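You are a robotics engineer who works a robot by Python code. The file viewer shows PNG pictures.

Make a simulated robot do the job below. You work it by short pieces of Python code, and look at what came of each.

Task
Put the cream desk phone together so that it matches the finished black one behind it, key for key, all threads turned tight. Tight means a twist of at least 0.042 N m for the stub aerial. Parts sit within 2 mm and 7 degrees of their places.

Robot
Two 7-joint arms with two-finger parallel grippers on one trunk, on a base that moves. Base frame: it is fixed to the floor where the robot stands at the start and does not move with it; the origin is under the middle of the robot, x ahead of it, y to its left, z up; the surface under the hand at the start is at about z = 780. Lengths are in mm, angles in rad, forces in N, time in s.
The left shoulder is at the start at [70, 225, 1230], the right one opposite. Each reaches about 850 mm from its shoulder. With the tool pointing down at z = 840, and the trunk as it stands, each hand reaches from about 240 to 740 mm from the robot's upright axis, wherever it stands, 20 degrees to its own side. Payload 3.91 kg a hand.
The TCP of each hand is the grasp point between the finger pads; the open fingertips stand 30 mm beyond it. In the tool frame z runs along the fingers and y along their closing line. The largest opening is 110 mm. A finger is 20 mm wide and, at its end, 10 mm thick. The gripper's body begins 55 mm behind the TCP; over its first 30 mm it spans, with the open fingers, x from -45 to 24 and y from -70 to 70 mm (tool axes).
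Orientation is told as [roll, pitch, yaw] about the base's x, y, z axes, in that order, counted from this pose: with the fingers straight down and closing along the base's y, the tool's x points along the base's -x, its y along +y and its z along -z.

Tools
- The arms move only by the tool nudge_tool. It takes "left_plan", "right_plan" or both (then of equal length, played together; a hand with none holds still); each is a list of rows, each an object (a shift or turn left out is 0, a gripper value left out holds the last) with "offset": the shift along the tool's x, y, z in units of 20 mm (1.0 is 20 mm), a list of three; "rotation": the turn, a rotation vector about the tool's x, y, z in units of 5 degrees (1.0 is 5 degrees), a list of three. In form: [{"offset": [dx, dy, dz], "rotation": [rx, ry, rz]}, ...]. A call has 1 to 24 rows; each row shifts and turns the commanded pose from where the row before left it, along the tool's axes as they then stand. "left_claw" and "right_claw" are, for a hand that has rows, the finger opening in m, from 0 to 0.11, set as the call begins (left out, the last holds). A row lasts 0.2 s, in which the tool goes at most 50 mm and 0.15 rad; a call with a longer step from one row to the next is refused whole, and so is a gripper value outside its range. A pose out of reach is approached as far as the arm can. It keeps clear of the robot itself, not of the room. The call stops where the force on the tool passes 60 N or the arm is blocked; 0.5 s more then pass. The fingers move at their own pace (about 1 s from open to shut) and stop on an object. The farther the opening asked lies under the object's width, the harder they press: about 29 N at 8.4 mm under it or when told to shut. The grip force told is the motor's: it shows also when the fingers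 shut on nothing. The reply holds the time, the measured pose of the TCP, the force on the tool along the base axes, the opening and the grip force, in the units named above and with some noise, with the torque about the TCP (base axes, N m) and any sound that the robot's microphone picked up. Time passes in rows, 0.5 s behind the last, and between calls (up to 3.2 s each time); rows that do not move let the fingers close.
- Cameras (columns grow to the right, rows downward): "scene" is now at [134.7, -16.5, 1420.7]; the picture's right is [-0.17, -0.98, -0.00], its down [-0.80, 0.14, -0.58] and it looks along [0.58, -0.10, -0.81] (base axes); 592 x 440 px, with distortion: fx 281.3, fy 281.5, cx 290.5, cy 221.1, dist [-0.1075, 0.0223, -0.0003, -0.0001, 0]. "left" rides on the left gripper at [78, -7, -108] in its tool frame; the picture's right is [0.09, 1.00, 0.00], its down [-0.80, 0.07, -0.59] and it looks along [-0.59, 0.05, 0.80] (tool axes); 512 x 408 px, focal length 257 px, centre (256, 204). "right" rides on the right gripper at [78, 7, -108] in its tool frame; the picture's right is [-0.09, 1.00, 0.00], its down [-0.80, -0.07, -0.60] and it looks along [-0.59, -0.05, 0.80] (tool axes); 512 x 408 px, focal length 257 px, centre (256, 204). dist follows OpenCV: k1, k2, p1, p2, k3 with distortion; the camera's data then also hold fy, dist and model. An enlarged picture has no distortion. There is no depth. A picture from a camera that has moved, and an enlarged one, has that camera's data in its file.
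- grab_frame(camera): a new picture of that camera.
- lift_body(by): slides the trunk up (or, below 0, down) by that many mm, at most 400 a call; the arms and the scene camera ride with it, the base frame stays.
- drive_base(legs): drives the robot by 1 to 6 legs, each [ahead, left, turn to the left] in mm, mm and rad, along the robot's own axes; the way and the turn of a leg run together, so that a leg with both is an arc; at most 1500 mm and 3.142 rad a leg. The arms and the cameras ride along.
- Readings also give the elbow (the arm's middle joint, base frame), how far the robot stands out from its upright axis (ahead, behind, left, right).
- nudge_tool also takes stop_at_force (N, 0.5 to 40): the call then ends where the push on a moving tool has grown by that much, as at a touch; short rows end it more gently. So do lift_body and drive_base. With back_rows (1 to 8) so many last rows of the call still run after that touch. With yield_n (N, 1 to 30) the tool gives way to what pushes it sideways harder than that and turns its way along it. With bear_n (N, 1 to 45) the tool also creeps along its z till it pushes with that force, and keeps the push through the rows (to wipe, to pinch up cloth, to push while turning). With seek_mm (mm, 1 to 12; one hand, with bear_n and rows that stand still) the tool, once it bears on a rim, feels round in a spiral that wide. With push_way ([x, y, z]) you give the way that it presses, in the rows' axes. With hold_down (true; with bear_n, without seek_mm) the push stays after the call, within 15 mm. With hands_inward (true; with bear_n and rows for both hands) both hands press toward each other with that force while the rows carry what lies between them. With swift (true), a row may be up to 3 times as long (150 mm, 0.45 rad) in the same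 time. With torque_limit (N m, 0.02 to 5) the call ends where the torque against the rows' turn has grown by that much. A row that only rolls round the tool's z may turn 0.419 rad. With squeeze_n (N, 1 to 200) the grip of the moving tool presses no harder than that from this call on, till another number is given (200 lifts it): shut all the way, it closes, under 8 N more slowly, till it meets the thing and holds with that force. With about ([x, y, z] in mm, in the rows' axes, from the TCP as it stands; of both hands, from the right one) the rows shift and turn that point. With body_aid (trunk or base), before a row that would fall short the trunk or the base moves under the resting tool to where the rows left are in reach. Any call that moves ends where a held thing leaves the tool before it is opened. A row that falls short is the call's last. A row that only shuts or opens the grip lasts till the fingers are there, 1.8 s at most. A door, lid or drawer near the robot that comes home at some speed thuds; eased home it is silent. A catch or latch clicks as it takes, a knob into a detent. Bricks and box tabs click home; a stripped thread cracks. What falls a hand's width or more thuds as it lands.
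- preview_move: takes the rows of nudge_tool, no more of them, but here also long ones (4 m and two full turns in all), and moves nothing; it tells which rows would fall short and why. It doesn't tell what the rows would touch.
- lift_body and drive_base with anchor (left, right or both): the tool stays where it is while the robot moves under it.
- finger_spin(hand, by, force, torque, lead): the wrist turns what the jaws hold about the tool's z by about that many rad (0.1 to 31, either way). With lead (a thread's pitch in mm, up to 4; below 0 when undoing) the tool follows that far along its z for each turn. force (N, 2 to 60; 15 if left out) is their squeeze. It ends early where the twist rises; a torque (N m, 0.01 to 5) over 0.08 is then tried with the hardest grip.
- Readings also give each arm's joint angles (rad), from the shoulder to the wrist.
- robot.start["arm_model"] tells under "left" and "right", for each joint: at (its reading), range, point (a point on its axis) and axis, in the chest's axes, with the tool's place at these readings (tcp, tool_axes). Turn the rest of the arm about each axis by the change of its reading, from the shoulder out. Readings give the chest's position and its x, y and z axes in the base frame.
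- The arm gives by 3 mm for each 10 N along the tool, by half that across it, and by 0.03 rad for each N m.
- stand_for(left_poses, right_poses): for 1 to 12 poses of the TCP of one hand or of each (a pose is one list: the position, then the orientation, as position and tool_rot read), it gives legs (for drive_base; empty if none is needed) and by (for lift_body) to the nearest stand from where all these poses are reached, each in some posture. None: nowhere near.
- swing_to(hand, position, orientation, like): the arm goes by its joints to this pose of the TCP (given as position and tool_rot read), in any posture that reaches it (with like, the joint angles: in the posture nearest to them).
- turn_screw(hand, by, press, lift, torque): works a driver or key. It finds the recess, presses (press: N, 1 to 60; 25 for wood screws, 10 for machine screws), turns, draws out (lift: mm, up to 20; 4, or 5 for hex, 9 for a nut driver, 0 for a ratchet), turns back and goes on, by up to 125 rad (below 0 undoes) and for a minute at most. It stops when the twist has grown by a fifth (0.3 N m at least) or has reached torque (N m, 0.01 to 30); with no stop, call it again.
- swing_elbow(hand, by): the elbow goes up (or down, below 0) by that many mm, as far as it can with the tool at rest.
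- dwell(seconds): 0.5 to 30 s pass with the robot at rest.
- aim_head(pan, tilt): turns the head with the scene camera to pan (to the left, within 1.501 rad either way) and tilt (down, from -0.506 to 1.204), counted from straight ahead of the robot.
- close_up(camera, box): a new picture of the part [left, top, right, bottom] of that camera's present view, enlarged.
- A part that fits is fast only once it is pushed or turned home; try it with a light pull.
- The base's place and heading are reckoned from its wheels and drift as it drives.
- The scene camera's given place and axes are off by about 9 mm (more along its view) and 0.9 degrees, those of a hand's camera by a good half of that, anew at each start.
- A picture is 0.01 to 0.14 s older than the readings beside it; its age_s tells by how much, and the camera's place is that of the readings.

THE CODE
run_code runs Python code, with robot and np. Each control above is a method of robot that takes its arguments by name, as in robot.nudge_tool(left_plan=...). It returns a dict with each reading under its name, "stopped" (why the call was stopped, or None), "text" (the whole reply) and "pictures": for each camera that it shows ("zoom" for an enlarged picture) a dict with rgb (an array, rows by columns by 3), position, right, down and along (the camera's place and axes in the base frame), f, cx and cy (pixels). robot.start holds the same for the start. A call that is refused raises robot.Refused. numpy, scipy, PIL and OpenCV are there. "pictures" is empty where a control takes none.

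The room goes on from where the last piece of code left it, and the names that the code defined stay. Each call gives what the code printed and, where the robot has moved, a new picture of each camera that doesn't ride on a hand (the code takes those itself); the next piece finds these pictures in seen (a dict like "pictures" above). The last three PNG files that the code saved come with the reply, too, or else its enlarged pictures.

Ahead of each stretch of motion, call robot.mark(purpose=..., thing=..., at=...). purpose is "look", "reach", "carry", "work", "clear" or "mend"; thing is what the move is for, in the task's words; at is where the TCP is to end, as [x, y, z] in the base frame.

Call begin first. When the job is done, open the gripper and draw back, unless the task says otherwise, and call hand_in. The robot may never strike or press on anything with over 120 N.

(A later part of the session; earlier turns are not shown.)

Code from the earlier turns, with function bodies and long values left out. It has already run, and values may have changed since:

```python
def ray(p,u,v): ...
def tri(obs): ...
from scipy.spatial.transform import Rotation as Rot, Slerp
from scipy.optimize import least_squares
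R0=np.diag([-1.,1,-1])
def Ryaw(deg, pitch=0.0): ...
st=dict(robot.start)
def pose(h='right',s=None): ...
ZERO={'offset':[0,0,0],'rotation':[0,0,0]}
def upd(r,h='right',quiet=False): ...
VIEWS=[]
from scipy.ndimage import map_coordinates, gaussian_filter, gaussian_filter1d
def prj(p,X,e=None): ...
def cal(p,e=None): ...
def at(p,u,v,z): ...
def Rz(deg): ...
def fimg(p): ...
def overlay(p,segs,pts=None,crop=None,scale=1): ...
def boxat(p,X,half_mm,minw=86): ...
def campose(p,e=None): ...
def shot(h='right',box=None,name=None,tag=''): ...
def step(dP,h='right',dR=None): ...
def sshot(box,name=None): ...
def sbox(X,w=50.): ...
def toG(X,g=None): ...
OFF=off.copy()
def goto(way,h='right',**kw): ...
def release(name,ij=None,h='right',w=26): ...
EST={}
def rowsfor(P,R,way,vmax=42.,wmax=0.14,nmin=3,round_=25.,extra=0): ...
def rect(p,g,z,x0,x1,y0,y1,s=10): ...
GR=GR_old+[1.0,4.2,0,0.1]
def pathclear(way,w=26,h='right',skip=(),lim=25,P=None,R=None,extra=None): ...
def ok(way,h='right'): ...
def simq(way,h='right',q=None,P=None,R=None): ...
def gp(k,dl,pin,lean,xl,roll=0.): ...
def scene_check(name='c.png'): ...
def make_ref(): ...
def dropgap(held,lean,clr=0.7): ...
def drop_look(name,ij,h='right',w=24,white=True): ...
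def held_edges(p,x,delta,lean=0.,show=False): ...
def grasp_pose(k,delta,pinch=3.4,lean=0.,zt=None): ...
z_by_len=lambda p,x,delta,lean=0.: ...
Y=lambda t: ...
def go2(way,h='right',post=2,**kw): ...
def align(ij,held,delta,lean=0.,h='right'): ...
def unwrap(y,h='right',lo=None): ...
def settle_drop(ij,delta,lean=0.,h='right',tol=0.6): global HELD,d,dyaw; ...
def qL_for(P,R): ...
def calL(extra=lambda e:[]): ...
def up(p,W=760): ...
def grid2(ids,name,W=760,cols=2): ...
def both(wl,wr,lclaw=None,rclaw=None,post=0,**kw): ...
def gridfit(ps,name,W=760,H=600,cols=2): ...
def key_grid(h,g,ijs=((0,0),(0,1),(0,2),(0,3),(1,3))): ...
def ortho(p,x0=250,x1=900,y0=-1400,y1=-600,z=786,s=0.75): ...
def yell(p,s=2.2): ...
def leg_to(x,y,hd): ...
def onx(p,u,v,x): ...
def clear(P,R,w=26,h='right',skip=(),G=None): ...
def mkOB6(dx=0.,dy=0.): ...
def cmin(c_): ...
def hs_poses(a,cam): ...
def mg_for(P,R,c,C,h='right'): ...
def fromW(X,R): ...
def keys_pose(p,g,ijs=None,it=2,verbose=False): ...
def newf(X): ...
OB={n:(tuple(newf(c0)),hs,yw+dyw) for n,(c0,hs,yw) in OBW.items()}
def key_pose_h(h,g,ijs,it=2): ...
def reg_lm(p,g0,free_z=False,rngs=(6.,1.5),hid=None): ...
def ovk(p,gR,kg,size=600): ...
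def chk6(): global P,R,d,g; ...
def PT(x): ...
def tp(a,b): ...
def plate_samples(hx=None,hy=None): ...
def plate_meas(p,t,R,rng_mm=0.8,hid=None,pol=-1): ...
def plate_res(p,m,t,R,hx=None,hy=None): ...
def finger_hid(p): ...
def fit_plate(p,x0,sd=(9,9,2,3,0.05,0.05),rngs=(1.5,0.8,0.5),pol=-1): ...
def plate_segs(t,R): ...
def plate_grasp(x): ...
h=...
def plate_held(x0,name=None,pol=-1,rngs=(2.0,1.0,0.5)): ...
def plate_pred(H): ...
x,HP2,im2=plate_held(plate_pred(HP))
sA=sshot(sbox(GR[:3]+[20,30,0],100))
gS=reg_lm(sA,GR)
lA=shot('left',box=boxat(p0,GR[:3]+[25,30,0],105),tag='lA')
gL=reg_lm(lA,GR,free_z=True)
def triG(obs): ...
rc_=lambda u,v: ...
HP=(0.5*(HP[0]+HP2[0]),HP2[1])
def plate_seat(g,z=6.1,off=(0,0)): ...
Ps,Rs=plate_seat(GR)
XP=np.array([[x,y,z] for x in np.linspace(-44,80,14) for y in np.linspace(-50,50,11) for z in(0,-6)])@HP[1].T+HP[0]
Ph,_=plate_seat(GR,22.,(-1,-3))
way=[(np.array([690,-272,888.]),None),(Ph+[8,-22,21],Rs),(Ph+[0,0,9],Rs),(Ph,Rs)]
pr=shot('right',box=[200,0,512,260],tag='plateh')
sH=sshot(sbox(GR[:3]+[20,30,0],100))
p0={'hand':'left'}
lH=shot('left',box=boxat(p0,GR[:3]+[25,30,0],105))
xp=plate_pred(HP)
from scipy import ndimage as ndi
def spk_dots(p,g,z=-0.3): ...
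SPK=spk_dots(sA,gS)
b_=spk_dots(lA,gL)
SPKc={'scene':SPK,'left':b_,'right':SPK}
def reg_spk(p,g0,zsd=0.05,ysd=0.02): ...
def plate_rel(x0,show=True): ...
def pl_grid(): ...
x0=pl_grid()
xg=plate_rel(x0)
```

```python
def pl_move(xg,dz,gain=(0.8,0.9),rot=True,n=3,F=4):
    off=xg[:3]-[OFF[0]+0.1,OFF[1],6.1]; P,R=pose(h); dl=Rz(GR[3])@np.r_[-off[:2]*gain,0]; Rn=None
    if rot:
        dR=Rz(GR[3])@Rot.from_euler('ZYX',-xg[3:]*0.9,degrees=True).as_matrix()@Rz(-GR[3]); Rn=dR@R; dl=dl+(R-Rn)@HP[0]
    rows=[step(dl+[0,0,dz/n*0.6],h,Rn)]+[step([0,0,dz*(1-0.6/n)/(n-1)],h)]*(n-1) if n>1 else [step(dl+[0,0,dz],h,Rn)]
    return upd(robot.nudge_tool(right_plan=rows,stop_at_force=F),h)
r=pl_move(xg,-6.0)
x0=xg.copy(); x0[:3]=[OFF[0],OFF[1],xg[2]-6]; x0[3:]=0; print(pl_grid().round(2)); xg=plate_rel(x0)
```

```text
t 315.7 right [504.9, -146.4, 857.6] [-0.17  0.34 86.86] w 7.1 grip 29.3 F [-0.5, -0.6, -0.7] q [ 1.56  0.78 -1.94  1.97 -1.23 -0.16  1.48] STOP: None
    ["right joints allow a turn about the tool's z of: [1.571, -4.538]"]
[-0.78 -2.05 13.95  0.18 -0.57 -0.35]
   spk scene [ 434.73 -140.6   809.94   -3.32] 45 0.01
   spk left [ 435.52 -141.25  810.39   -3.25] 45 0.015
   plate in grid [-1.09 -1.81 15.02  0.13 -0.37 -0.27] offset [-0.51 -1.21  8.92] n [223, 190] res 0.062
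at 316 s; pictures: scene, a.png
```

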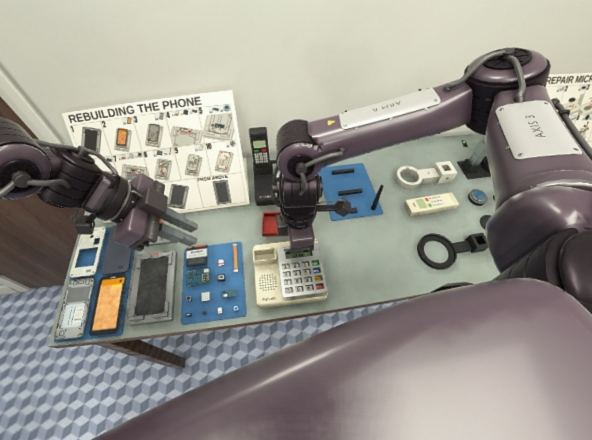

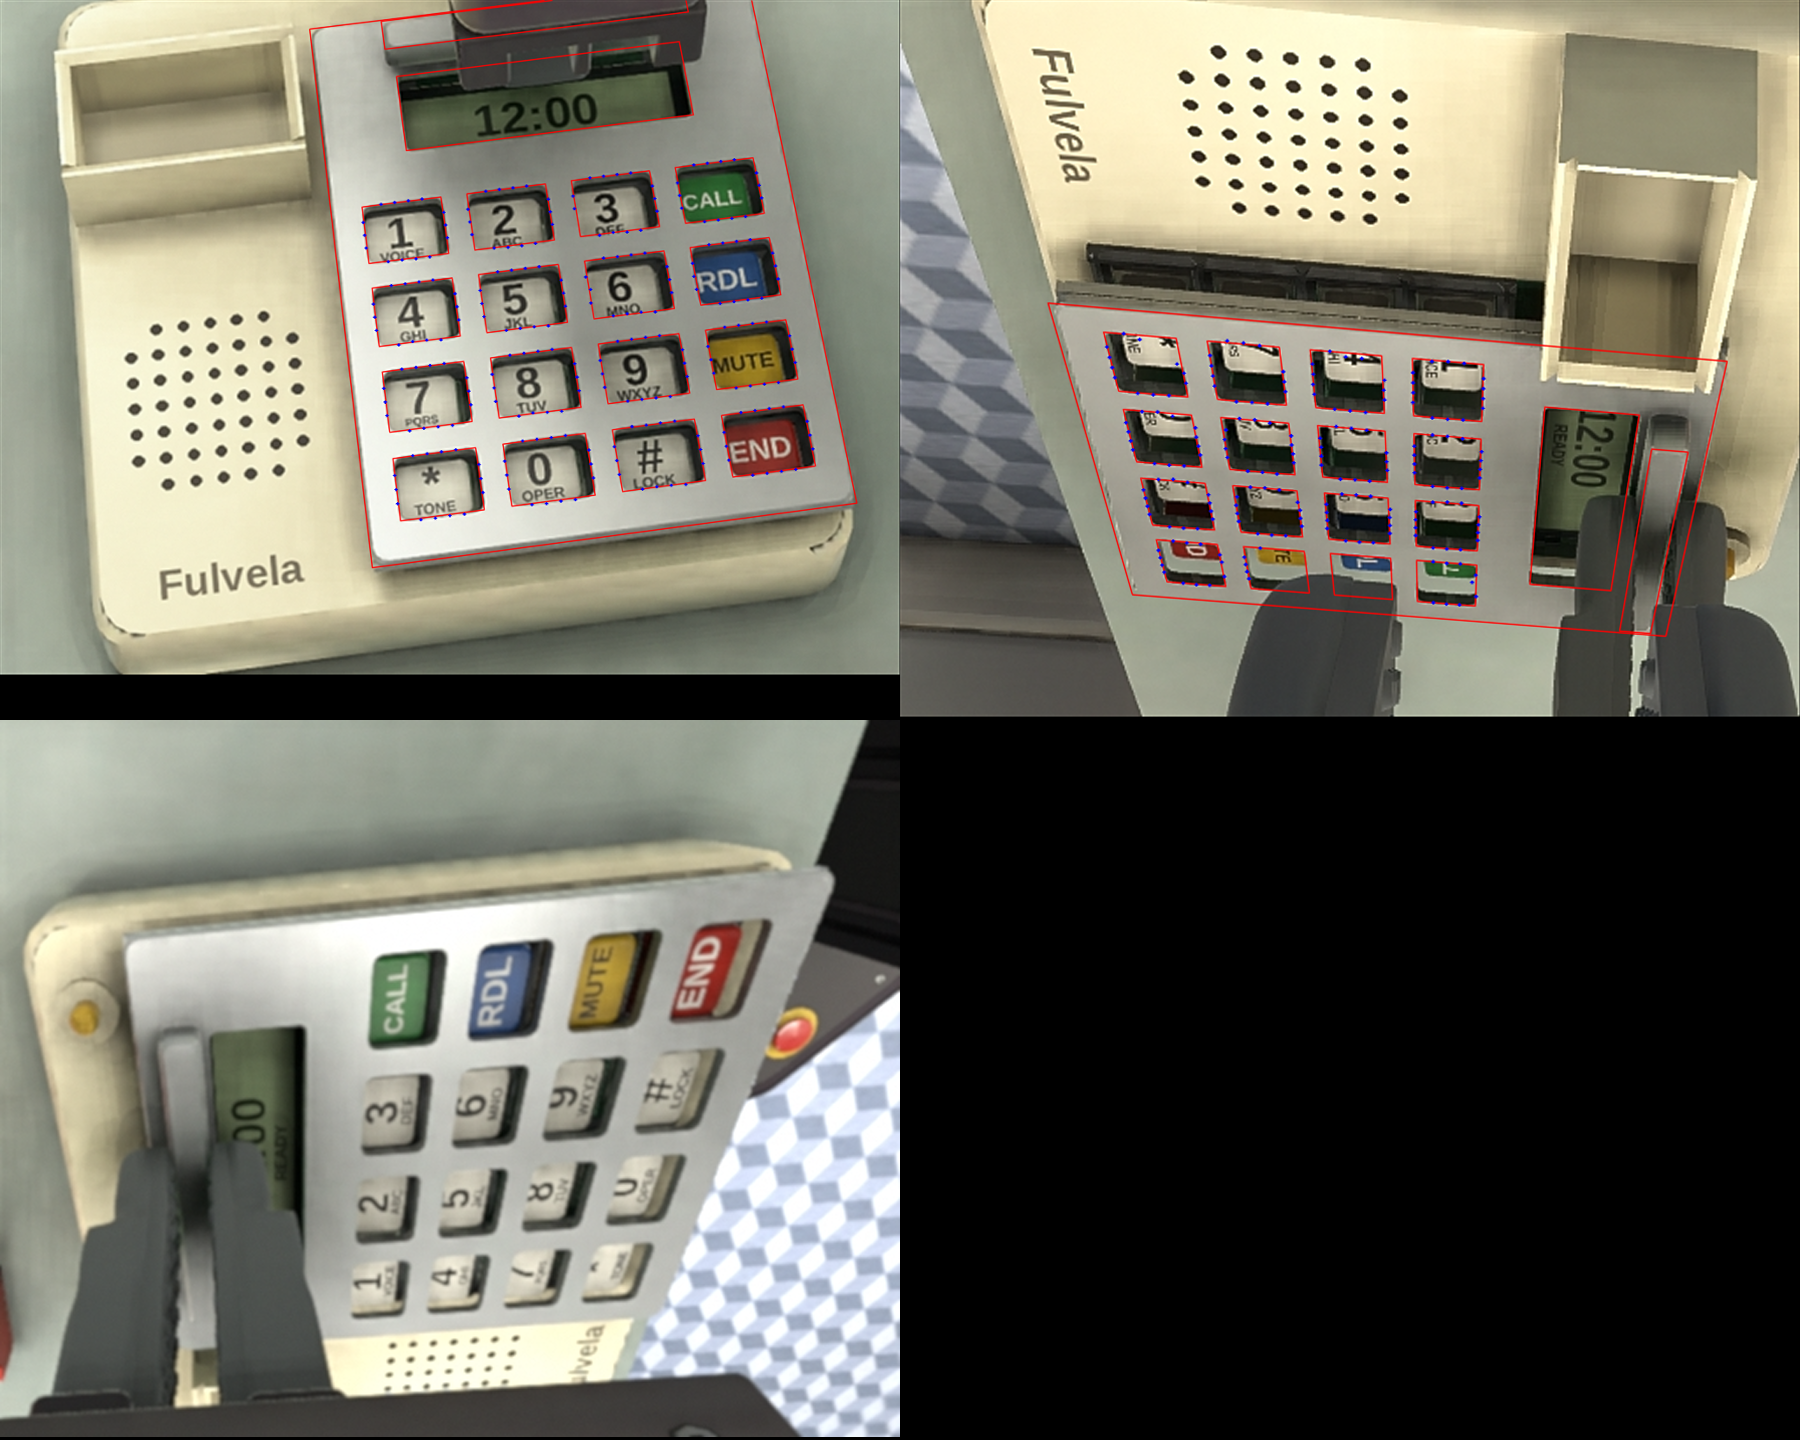

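```python
r=pl_move(xg,-2.4,gain=(0.9,1.0),rot=False,n=2)
x0=xg.copy(); x0[:3]=[OFF[0],OFF[1],xg[2]-2.4]; print(pl_grid().round(2)); xg=plate_rel(x0)
```

```text
t 316.7 right [506.2, -145.1, 854.7] [-0.17  0.34 86.86] w 7.1 grip 29.2 F [0.7, 0.5, -0.6] q [ 1.55  0.77 -1.94  1.96 -1.22 -0.17  1.48] STOP: None
    ["right joints allow a turn about the tool's z of: [1.571, -4.712]"]
[ 0.44 -0.68 11.05  0.18 -0.57 -0.35]
   spk scene [ 434.72 -140.58  809.92   -3.32] 45 0.01
   spk left [ 435.57 -141.17  810.38   -3.25] 45 0.015
   plate in grid [-0.55  0.02 11.76  0.13 -0.1  -0.32] offset [0.03 0.62 5.66] n [222, 173] res 0.07
at 317 s; pictures: scene, a.png
```

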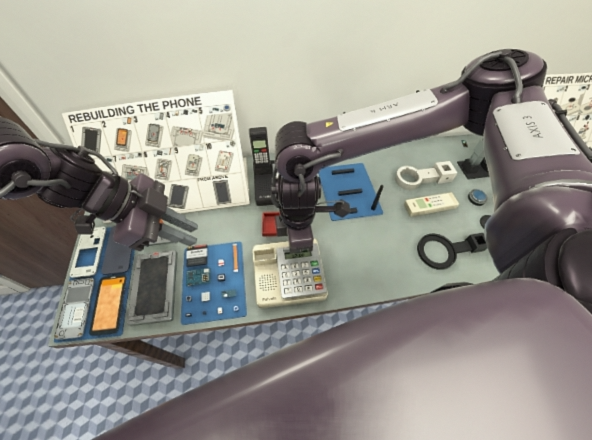

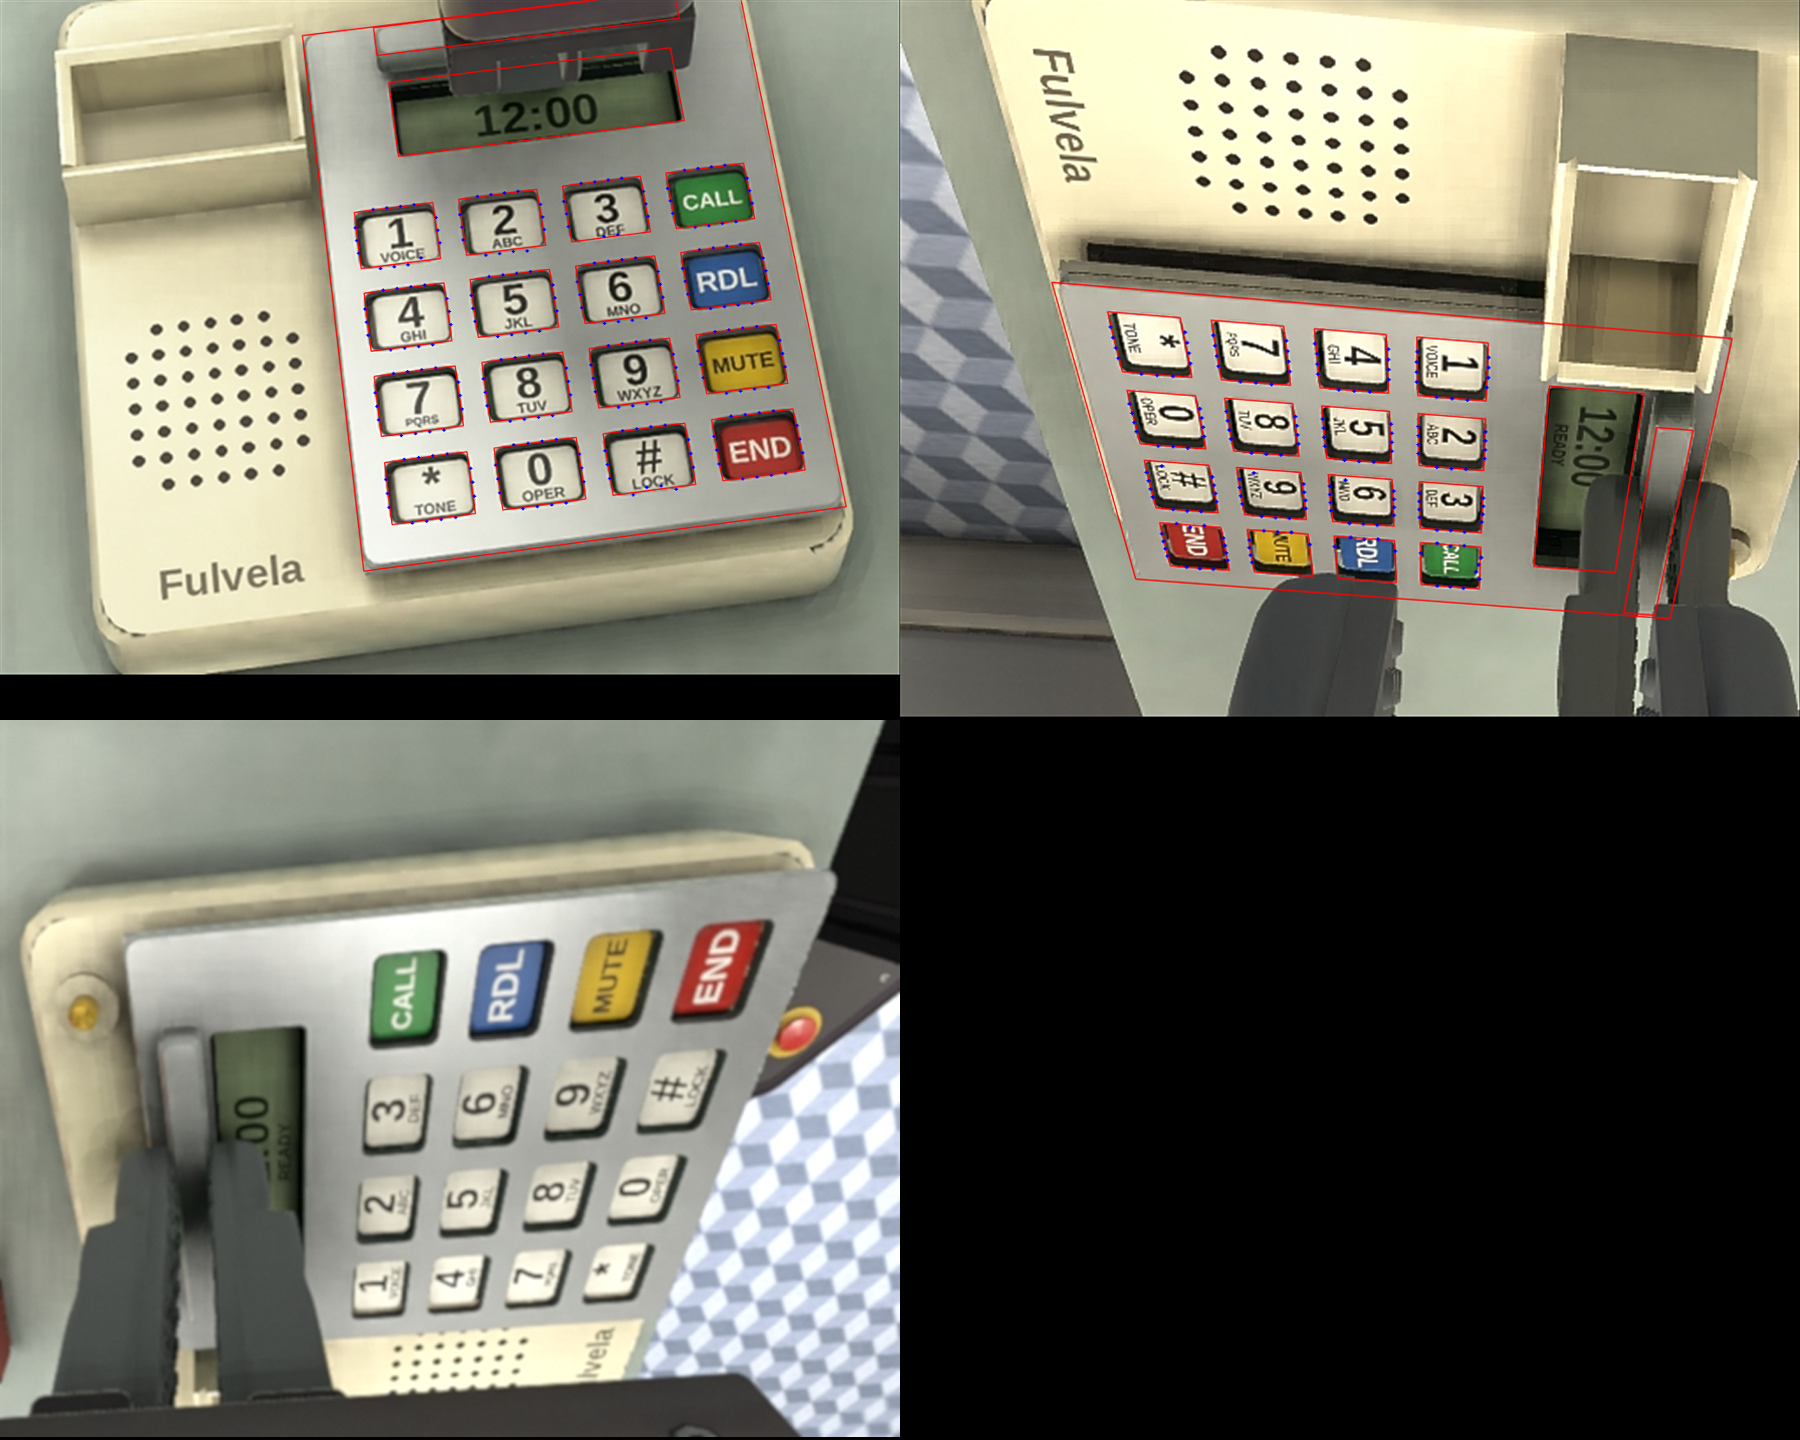

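```python
def plate_rel_r():
    pr=shot('right',box=[230,20,490,228],tag='plateh'); g=reg_lm(pr,GR,free_z=True,rngs=(3.,1.)); xp=plate_pred(HP); o=toG(xp[:3],g)-[OFF[0]+0.1,OFF[1],6.1]; print('   right camera offset',o.round(2),'yaw',round(xp[3]-g[3],2)); return o
o=plate_rel_r()
```

```text
reg [ 435.6  -141.29  809.59   -3.35] [((0, 2), 0.97), ((0, 0), 0.93), ((2, 3), 0.94), ((3, 0), 0.9), ((2, 2), 0.97), ((0, 1), 0.96), ((2, 0), 0.97), ((2, 1), 0.95), ((0, 3), 0.96), ((3, 3), 0.94), ((3, 1), 0.96), ((3, 2), 0.96), ((1, 0), 0.94), ((1, 3), 0.97), ((1, 1), 0.97), ((1, 2), 0.98)] 0.9
   right camera offset [0.03 0.59 5.36] yaw 0.2
at 317 s; pictures: 879_zoom.png
```

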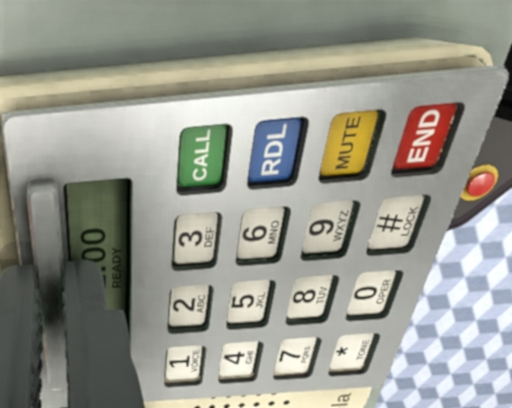

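```python
robot.mark(purpose='carry',thing='face plate',at=Ps.tolist())
rows=[step(Rz(GR[3])@[0,-0.5,-0.4],h)]+[step([0,0,-0.9],h)]*6
r=upd(robot.nudge_tool(right_plan=rows,stop_at_force=3),h); print(r['right_torque'])
x0=pl_grid(); x0[:2]=OFF[:2]; o=plate_rel_r()
sH=sshot(sbox(GR[:3]+[10,25,0],84)); p0={'hand':'left'}; p0['TP'],p0['TR']=pose('left'); lH=shot('left',box=boxat(p0,GR[:3]+[10,25,5],88)); pr=shot('right',box=[200,0,512,260]); gridfit([sH,lH,pr],'a.png',W=900,H=720)
```

```text
t 318.2 right [505.3, -145.3, 850.7] [-0.06  0.23 86.86] w 7.1 grip 28.7 F [0.0, 0.6, -0.9] q [ 1.54  0.77 -1.94  1.95 -1.21 -0.17  1.47] STOP: None
    ["right joints allow a turn about the tool's z of: [1.571, -4.538]"]
[0.04, 0.03, -0.06]
   reg [ 435.12 -140.34  810.28   -3.25] [((0, 2), 0.98), ((0, 0), 0.94), ((2, 3), 0.98), ((3, 0), 0.89), ((2, 2), 0.97), ((0, 1), 0.97), ((2, 0), 0.96), ((2, 1), 0.97), ((0, 3), 0.97), ((3, 3), 0.95), ((3, 1), 0.96), ((3, 2), 0.97), ((1, 0), 0.93), ((1, 3), 0.98), ((1, 1), 0.97), ((1, 2), 0.98)] 1.63
   right camera offset [-0.38 -0.52  0.81] yaw 0.1
at 318 s; pictures: scene, a.png
```

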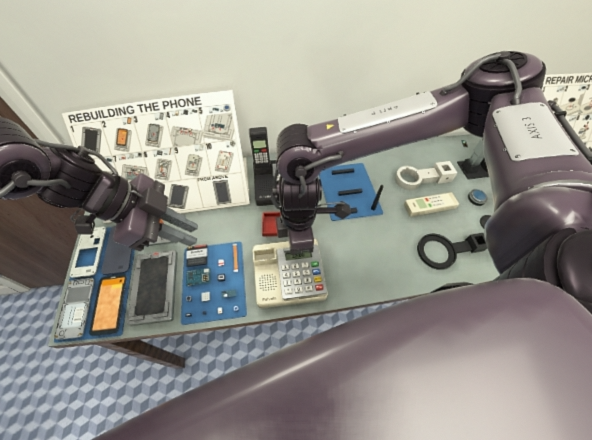

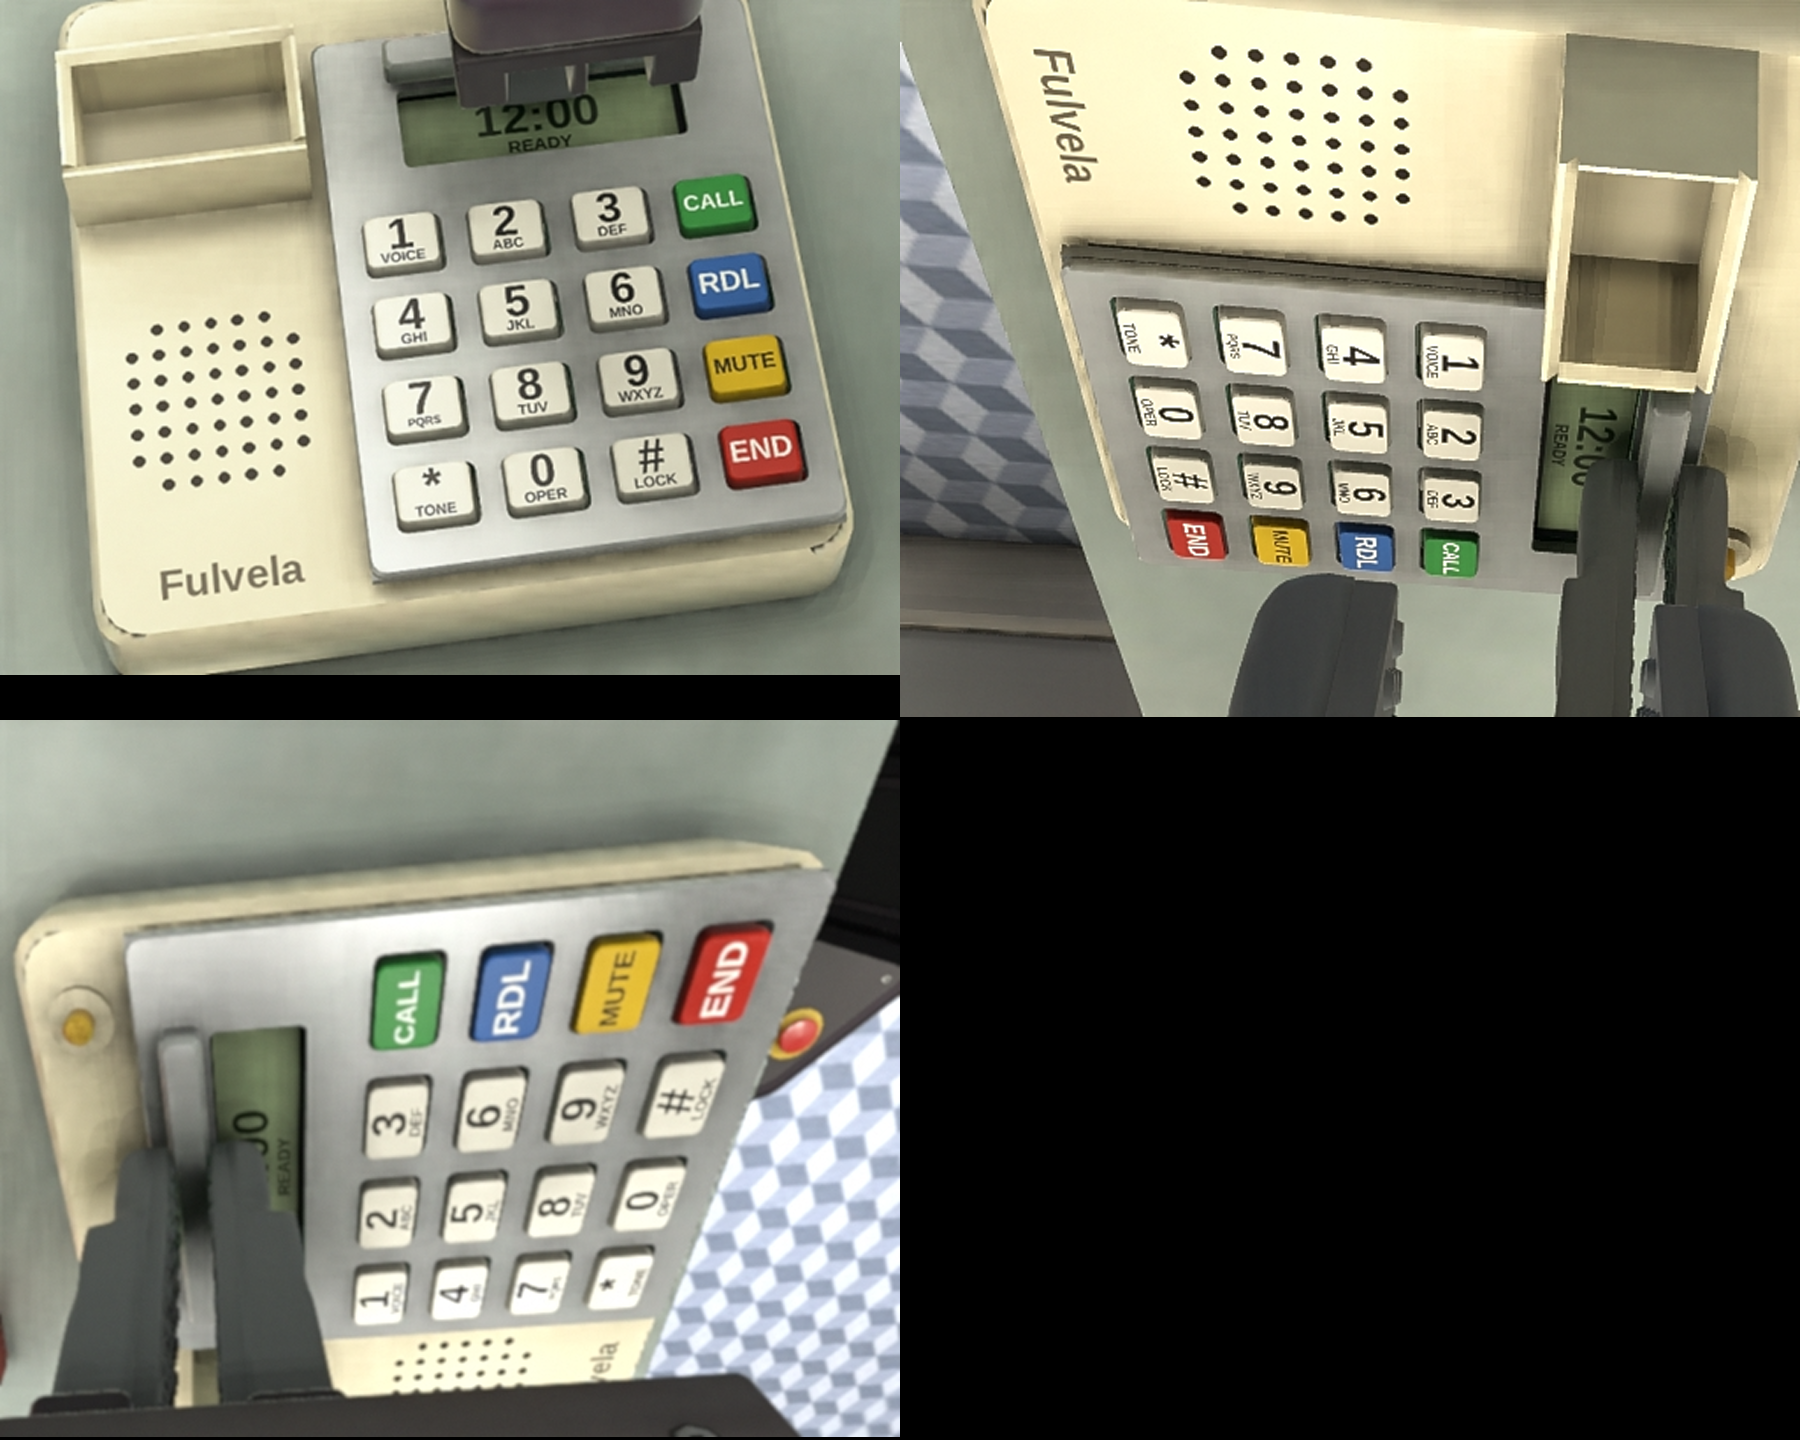

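```python
robot.mark(purpose='work',thing='face plate',at=Ps.tolist())
rows=[step(Rz(GR[3])@[0.2,0.25,-0.5],h)]+[step([0,0,-0.6],h)]*6
r=upd(robot.nudge_tool(right_plan=rows,stop_at_force=4),h); print(r['right_torque']); o=plate_rel_r(); x,H_,im=plate_held(plate_pred(HP),pol=None,rngs=(0.5,0.4))
```

```text
t 319.9 right [505.4, -145.2, 847.5] [-0.23  0.06 86.8 ] w 7.1 grip 28.4 F [0.5, 2.6, -1.9] q [ 1.53  0.77 -1.95  1.95 -1.2  -0.18  1.47] STOP: stopped in row 6 (right hand): the force on the tool changed by as much as was asked; the commanded pose now lies on the row's line, as far along as the tool got
    ["right joints allow a turn about the tool's z of: [1.571, -4.538]", 'heard: snap', "stopped in row 6 (right hand): the force on the tool changed by as much as was asked; the commanded pose now lies on the row's line, as far along as the tool got"]
[0.16, -0.03, 0.0]
   reg [ 434.55 -140.57  808.87   -3.32] [((0, 2), 0.98), ((0, 0), 0.96), ((2, 3), 0.98), ((3, 0), 0.92), ((2, 2), 0.97), ((0, 1), 0.96), ((2, 0), 0.98), ((2, 1), 0.97), ((0, 3), 0.97), ((3, 3), 0.95), ((3, 1), 0.97), ((3, 2), 0.97), ((1, 0), 0.95), ((1, 3), 0.98), ((1, 1), 0.97), ((1, 2), 0.98)] 1.84
   right camera offset [ 0.37  0.02 -1.19] yaw 0.12
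   plate [ 434.15 -140.73  814.28   -3.46   -1.05    0.28    6.88    9.07] sd [0.05 0.08 0.12 0.05 0.11 0.11] n 206 res 0.163
   in tool [-0.52 71.52 32.93] [-0.27 -0.82  0.34]
at 320 s; pictures: scene, 888_zoom.png, 889_zoom.png
```

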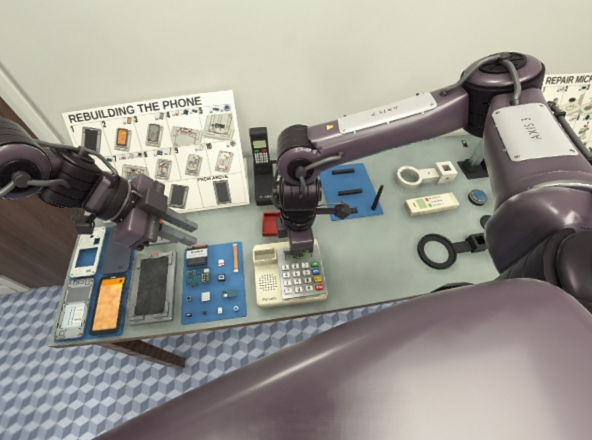

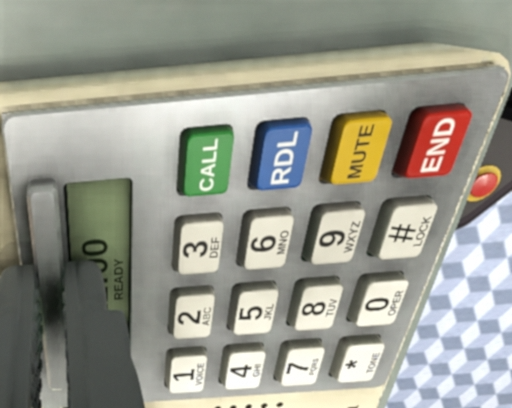

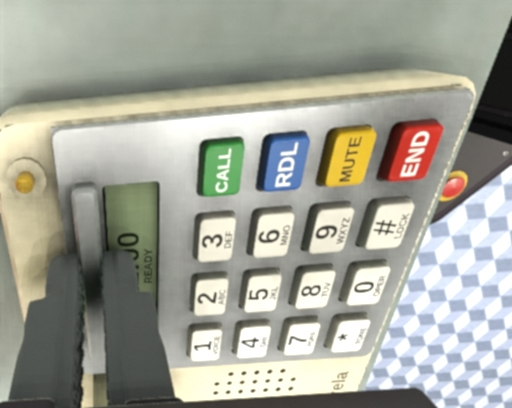

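```python
r=upd(robot.nudge_tool(right_plan=[ZERO]*4,bear_n=10),h); print(r['right_torque'],r.get('right_mean force'))
sH=sshot(sbox(GR[:3]+[10,25,0],84)); p0={'hand':'left'}; p0['TP'],p0['TR']=pose('left'); lH=shot('left',box=boxat(p0,GR[:3]+[10,25,5],88)); gridfit([sH,lH],'a.png',W=900,H=720)
g1=reg_spk(sH,gS,1.,0.2); g2=reg_spk(lH,gL,1.,0.2)
```

```text
t 320.9 right [505.4, -145.2, 847.4] [-0.23  0.06 86.8 ] w 7.1 grip 29.0 F [-2.3, -0.1, 9.8] q [ 1.53  0.77 -1.94  1.94 -1.2  -0.18  1.46] STOP: None
    ["right joints allow a turn about the tool's z of: [1.571, -4.538]"]
[0.12, 0.07, -0.03] [-1.28, 0.61, 9.36]
   spk scene [ 434.72 -140.65  809.86   -3.32] 45 0.009
   spk left [ 435.91 -140.62  809.89   -3.23] 45 0.017
at 321 s; pictures: scene, a.png
```

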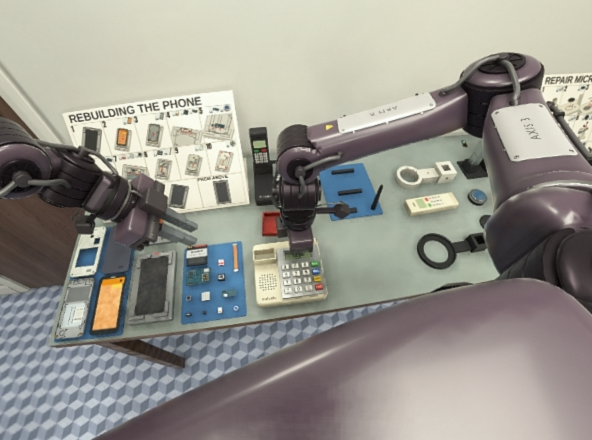

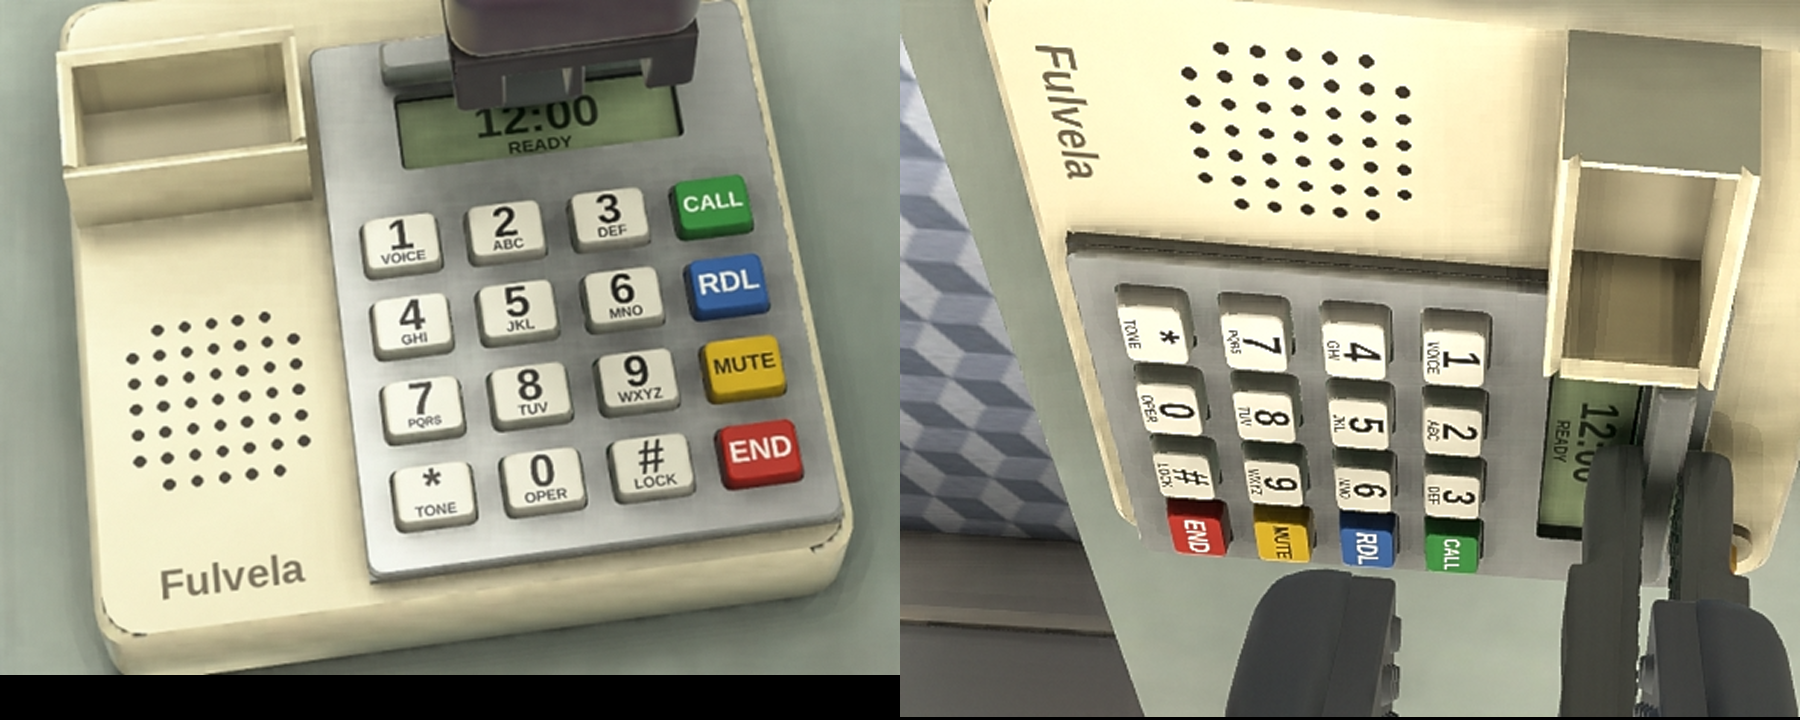

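```python
r_=robot.grab_frame(camera='scene'); print({k_:r_[k_] for k_ in r_ if 'right_force' in k_ or 'right_pos' in k_})
Ae=newf([597,-385,830]); sAe=sshot(sbox(Ae,90)); sAb=sshot(sbox(newf([600,-385,790]),50)); sAk=sshot(sbox(newf([812,-200,860]),90))
p0={'hand':'left'}; p0['TP'],p0['TR']=pose('left'); lAe=shot('left',box=boxat(p0,Ae,75))
rAe=[p for p in VIEWS if p['tag']=='Rpl4'][-1]
gridfit([sAe,sAb,sAk,lAe],'a.png',W=800,H=640)
```

```text
{}
at 321 s; pictures: a.png
```

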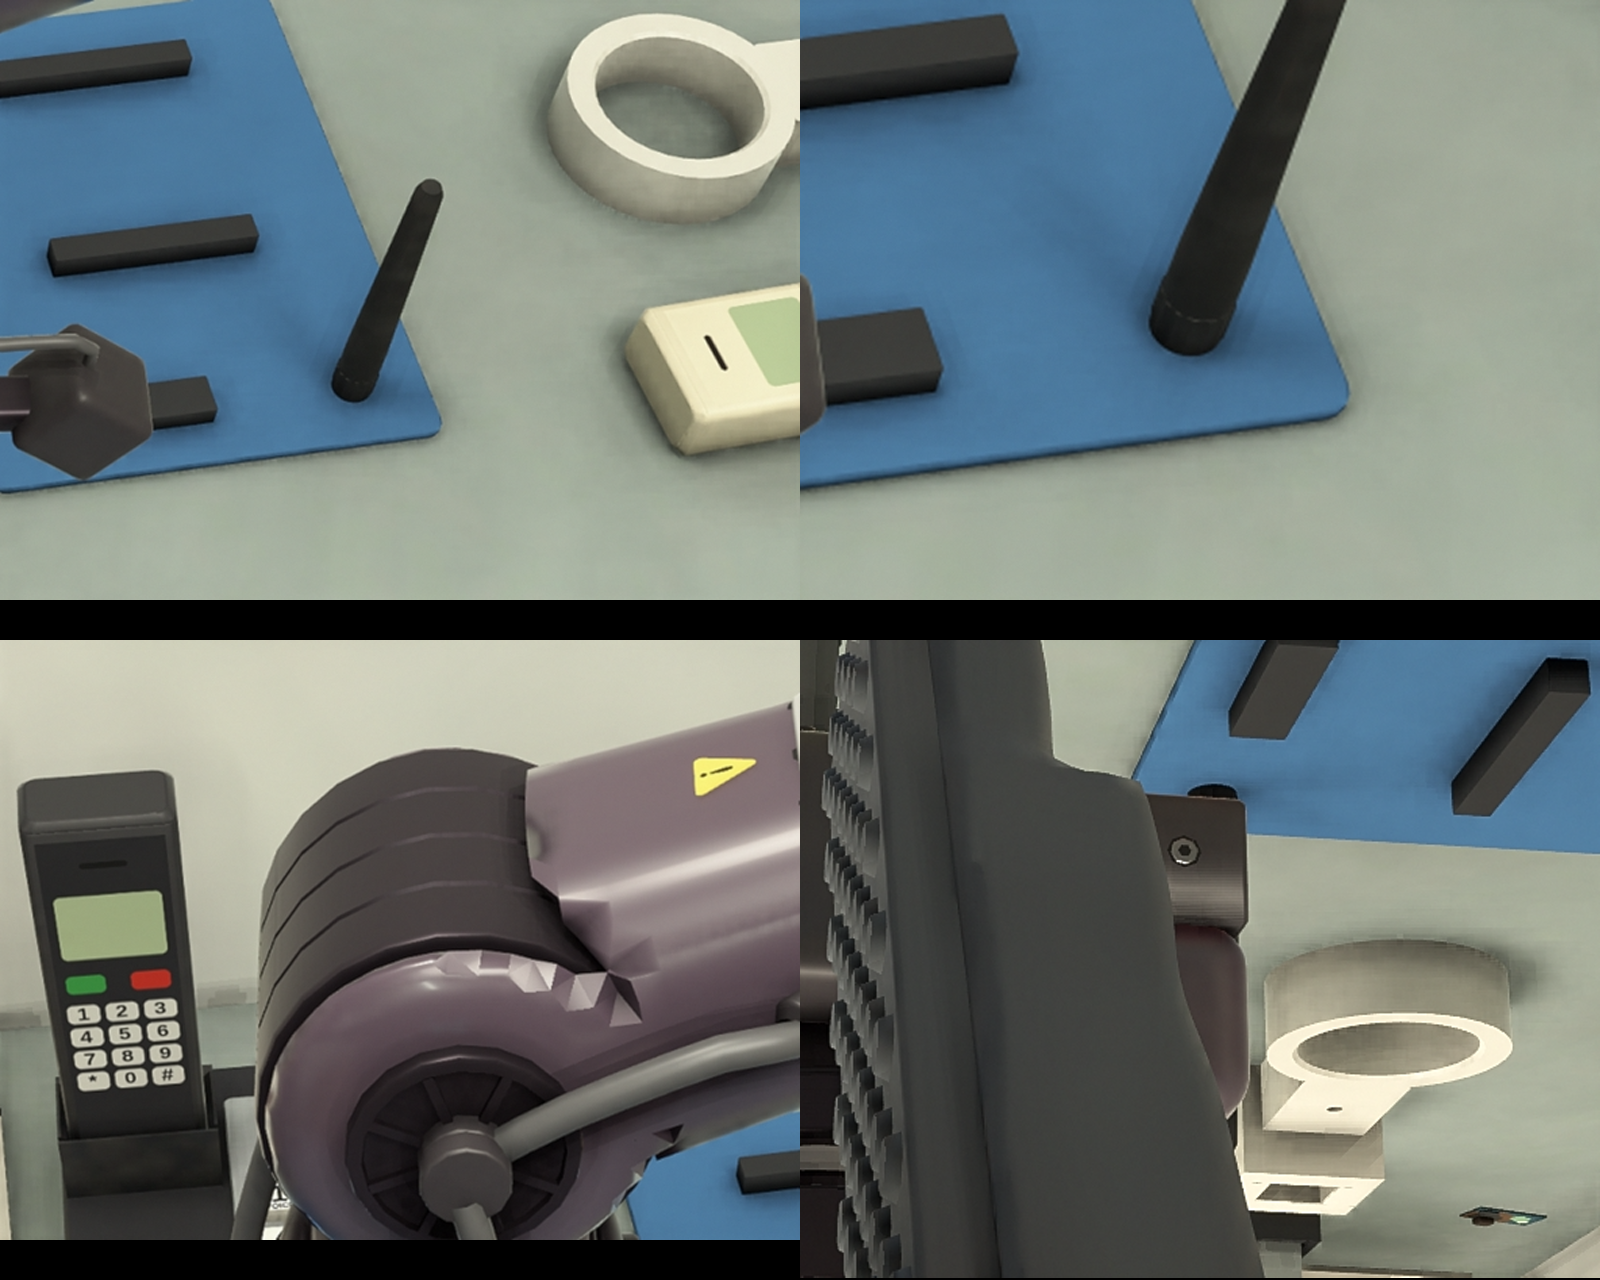

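```python
s8=592/800
top,e=tri([(cal(sAe),431*s8,186*s8),(cal(rAe),565*512/753,70*512/753)]); print('top',top,e)
base=at(sAb,(1188-800)*s8,325*s8,783); print('base',base, 'r',39*s8/sAb['f']*((base-campose(sAb)[0])@campose(sAb)[1][:,2]))
o,d=ray(cal(sAe),431*s8,186*s8); t_=((base[:2]-o[:2])@d[:2])/(d[:2]@d[:2]); print('top by vertical',o+d*t_)
def rod_segs(b,prof,p,axis=np.array([0,0,1.])):
    c=campose(p)[0]; S=[]
    for (z0,r0),(z1,r1) in zip(prof[:-1],prof[1:]):
        v=np.cross(axis,b+axis*z0-c); v/=np.linalg.norm(v)
        for s in(1,-1): S.append((b+axis*z0+s*r0*v,b+axis*z1+s*r1*v))
    e1=np.cross(axis,[0.3,1,0]); e1/=np.linalg.norm(e1); e2=np.cross(axis,e1)
    for z,r in(prof[0],prof[-1]):
        a_=np.linspace(0,2*np.pi,25); C_=b+axis*z+r*(np.cos(a_)[:,None]*e1+np.sin(a_)[:,None]*e2); S+=list(zip(C_[:-1],C_[1:]))
    return S
def rod_width(p,b,zs,axis=np.array([0,0,1.]),half=10):
    c=campose(p)[0]; out=[]; im=fimg(p).mean(2)
    for z in zs:
        X=b+axis*z; v=np.cross(axis,X-c); v/=np.linalg.norm(v); t=np.arange(-half,half+.01,0.05); pr_=np.mean([map_coordinates(im,prj(p,X+axis*dz+t[:,None]*v)[:,::-1].T,order=1,mode='nearest') for dz in(-1,0,1)],0); g_=np.gradient(gaussian_filter1d(pr_,2))
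        n=len(t)//2; a=t[:n][g_[:n].argmin()]; b2=t[n:][g_[n:].argmax()]; out.append((z,round((a+b2)/2,2),round((b2-a)/2,2)))
    return out
print(rod_width(sAe,base,[4,8,14,20,30,40,50,60,70,80,88]))
```

```text
top [ 609.152 -383.467  880.442] [0.12, 0.12]
base [ 608.187 -383.381  783.   ] r 7.001931787329011
top by vertical [ 608.56  -382.878  881.289]
[(4, np.float64(0.58), np.float64(6.78)), (8, np.float64(0.63), np.float64(6.78)), (14, np.float64(0.63), np.float64(6.43)), (20, np.float64(0.65), np.float64(6.4)), (30, np.float64(0.58), np.float64(6.13)), (40, np.float64(0.6), np.float64(5.8)), (50, np.float64(0.63), np.float64(5.53)), (60, np.float64(0.6), np.float64(5.2)), (70, np.float64(0.63), np.float64(4.88)), (80, np.float64(0.63), np.float64(4.58)), (88, np.float64(0.65), np.float64(4.35))]
at 321 s; pictures: none, as the robot has not moved
```

```python
AB=np.array([608.6,-383.7,783.]); OB['aerial']=((608.6,-383.7,780),(7,7,101),0); OB.pop('plate'); OB['keys']=(tuple(GR[:3]+Rz(GR[3])@[17,-0.6,-30]),(62,50,40),GR[3]); OB['ridge']=(tuple(GR[:3]+Rz(GR[3])@[70.7,-0.6,-30]),(4,34,45),GR[3])
release('face plate',None,h,24)
P,R=pose(h); print(P,st['right_force'],st['right_width']); EST[h]=P
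Pg=AB+[0,0,58]; Rg=Ryaw(280)
way=[(P+[0,0,14],R),(P+[10,-25,45],Ryaw(115)),(np.array([560,-255,905.]),Ryaw(215)),(Pg+[-10,57,42],Rg),(Pg,Rg)]
c_=pathclear(way,34,h,skip=('ridge','keys','phone'),lim=30); good=ok(way,h) and min(c_.values())>7; simq(way,h); print(len(rowsfor(P,R,way)[0]))
if good:
    robot.mark(purpose='reach',thing='stub aerial',at=Pg.tolist()); goto(way,h,claw=34)
    pr=shot('right',box=[190,70,320,174],tag='aer'); sAe2=sshot(sbox(AB+[0,0,30],70)); sF=sshot(sbox(GR[:3]+[25,25,0],100))
    PROF=[(0,7),(10,7),(12,6.6),(98,4.1)]
    gridfit([overlay(pr,rod_segs(AB,PROF,pr),scale=1.5),sAe2,sF,shot('right')],'a.png',W=800,H=640)
```

```text
[ 505.3 -145.4  847.3] [0.2, -0.4, 0.0] 24.0
   clearance {'aerial': 9, 'stud': 22}
   joint margins [1.17 1.18 0.39 0.51 0.22 1.85 0.32] end [ 1.69  1.2  -2.17  1.58 -1.08  0.04 -2.68]
24
t 329.1 right [610.5, -384.4, 836.9] [ -0.06   0.17 -79.93] w 33.9 grip 0.0 F [0.1, -0.2, -1.1] q [ 1.75  1.2  -2.24  1.6  -1.06  0.05 -2.66] STOP: None
    ["right joints allow a turn about the tool's z of: [5.76, -0.349]"]
   err [ 1.9 -0.7 -4.1]
at 329 s; pictures: scene, a.png
```

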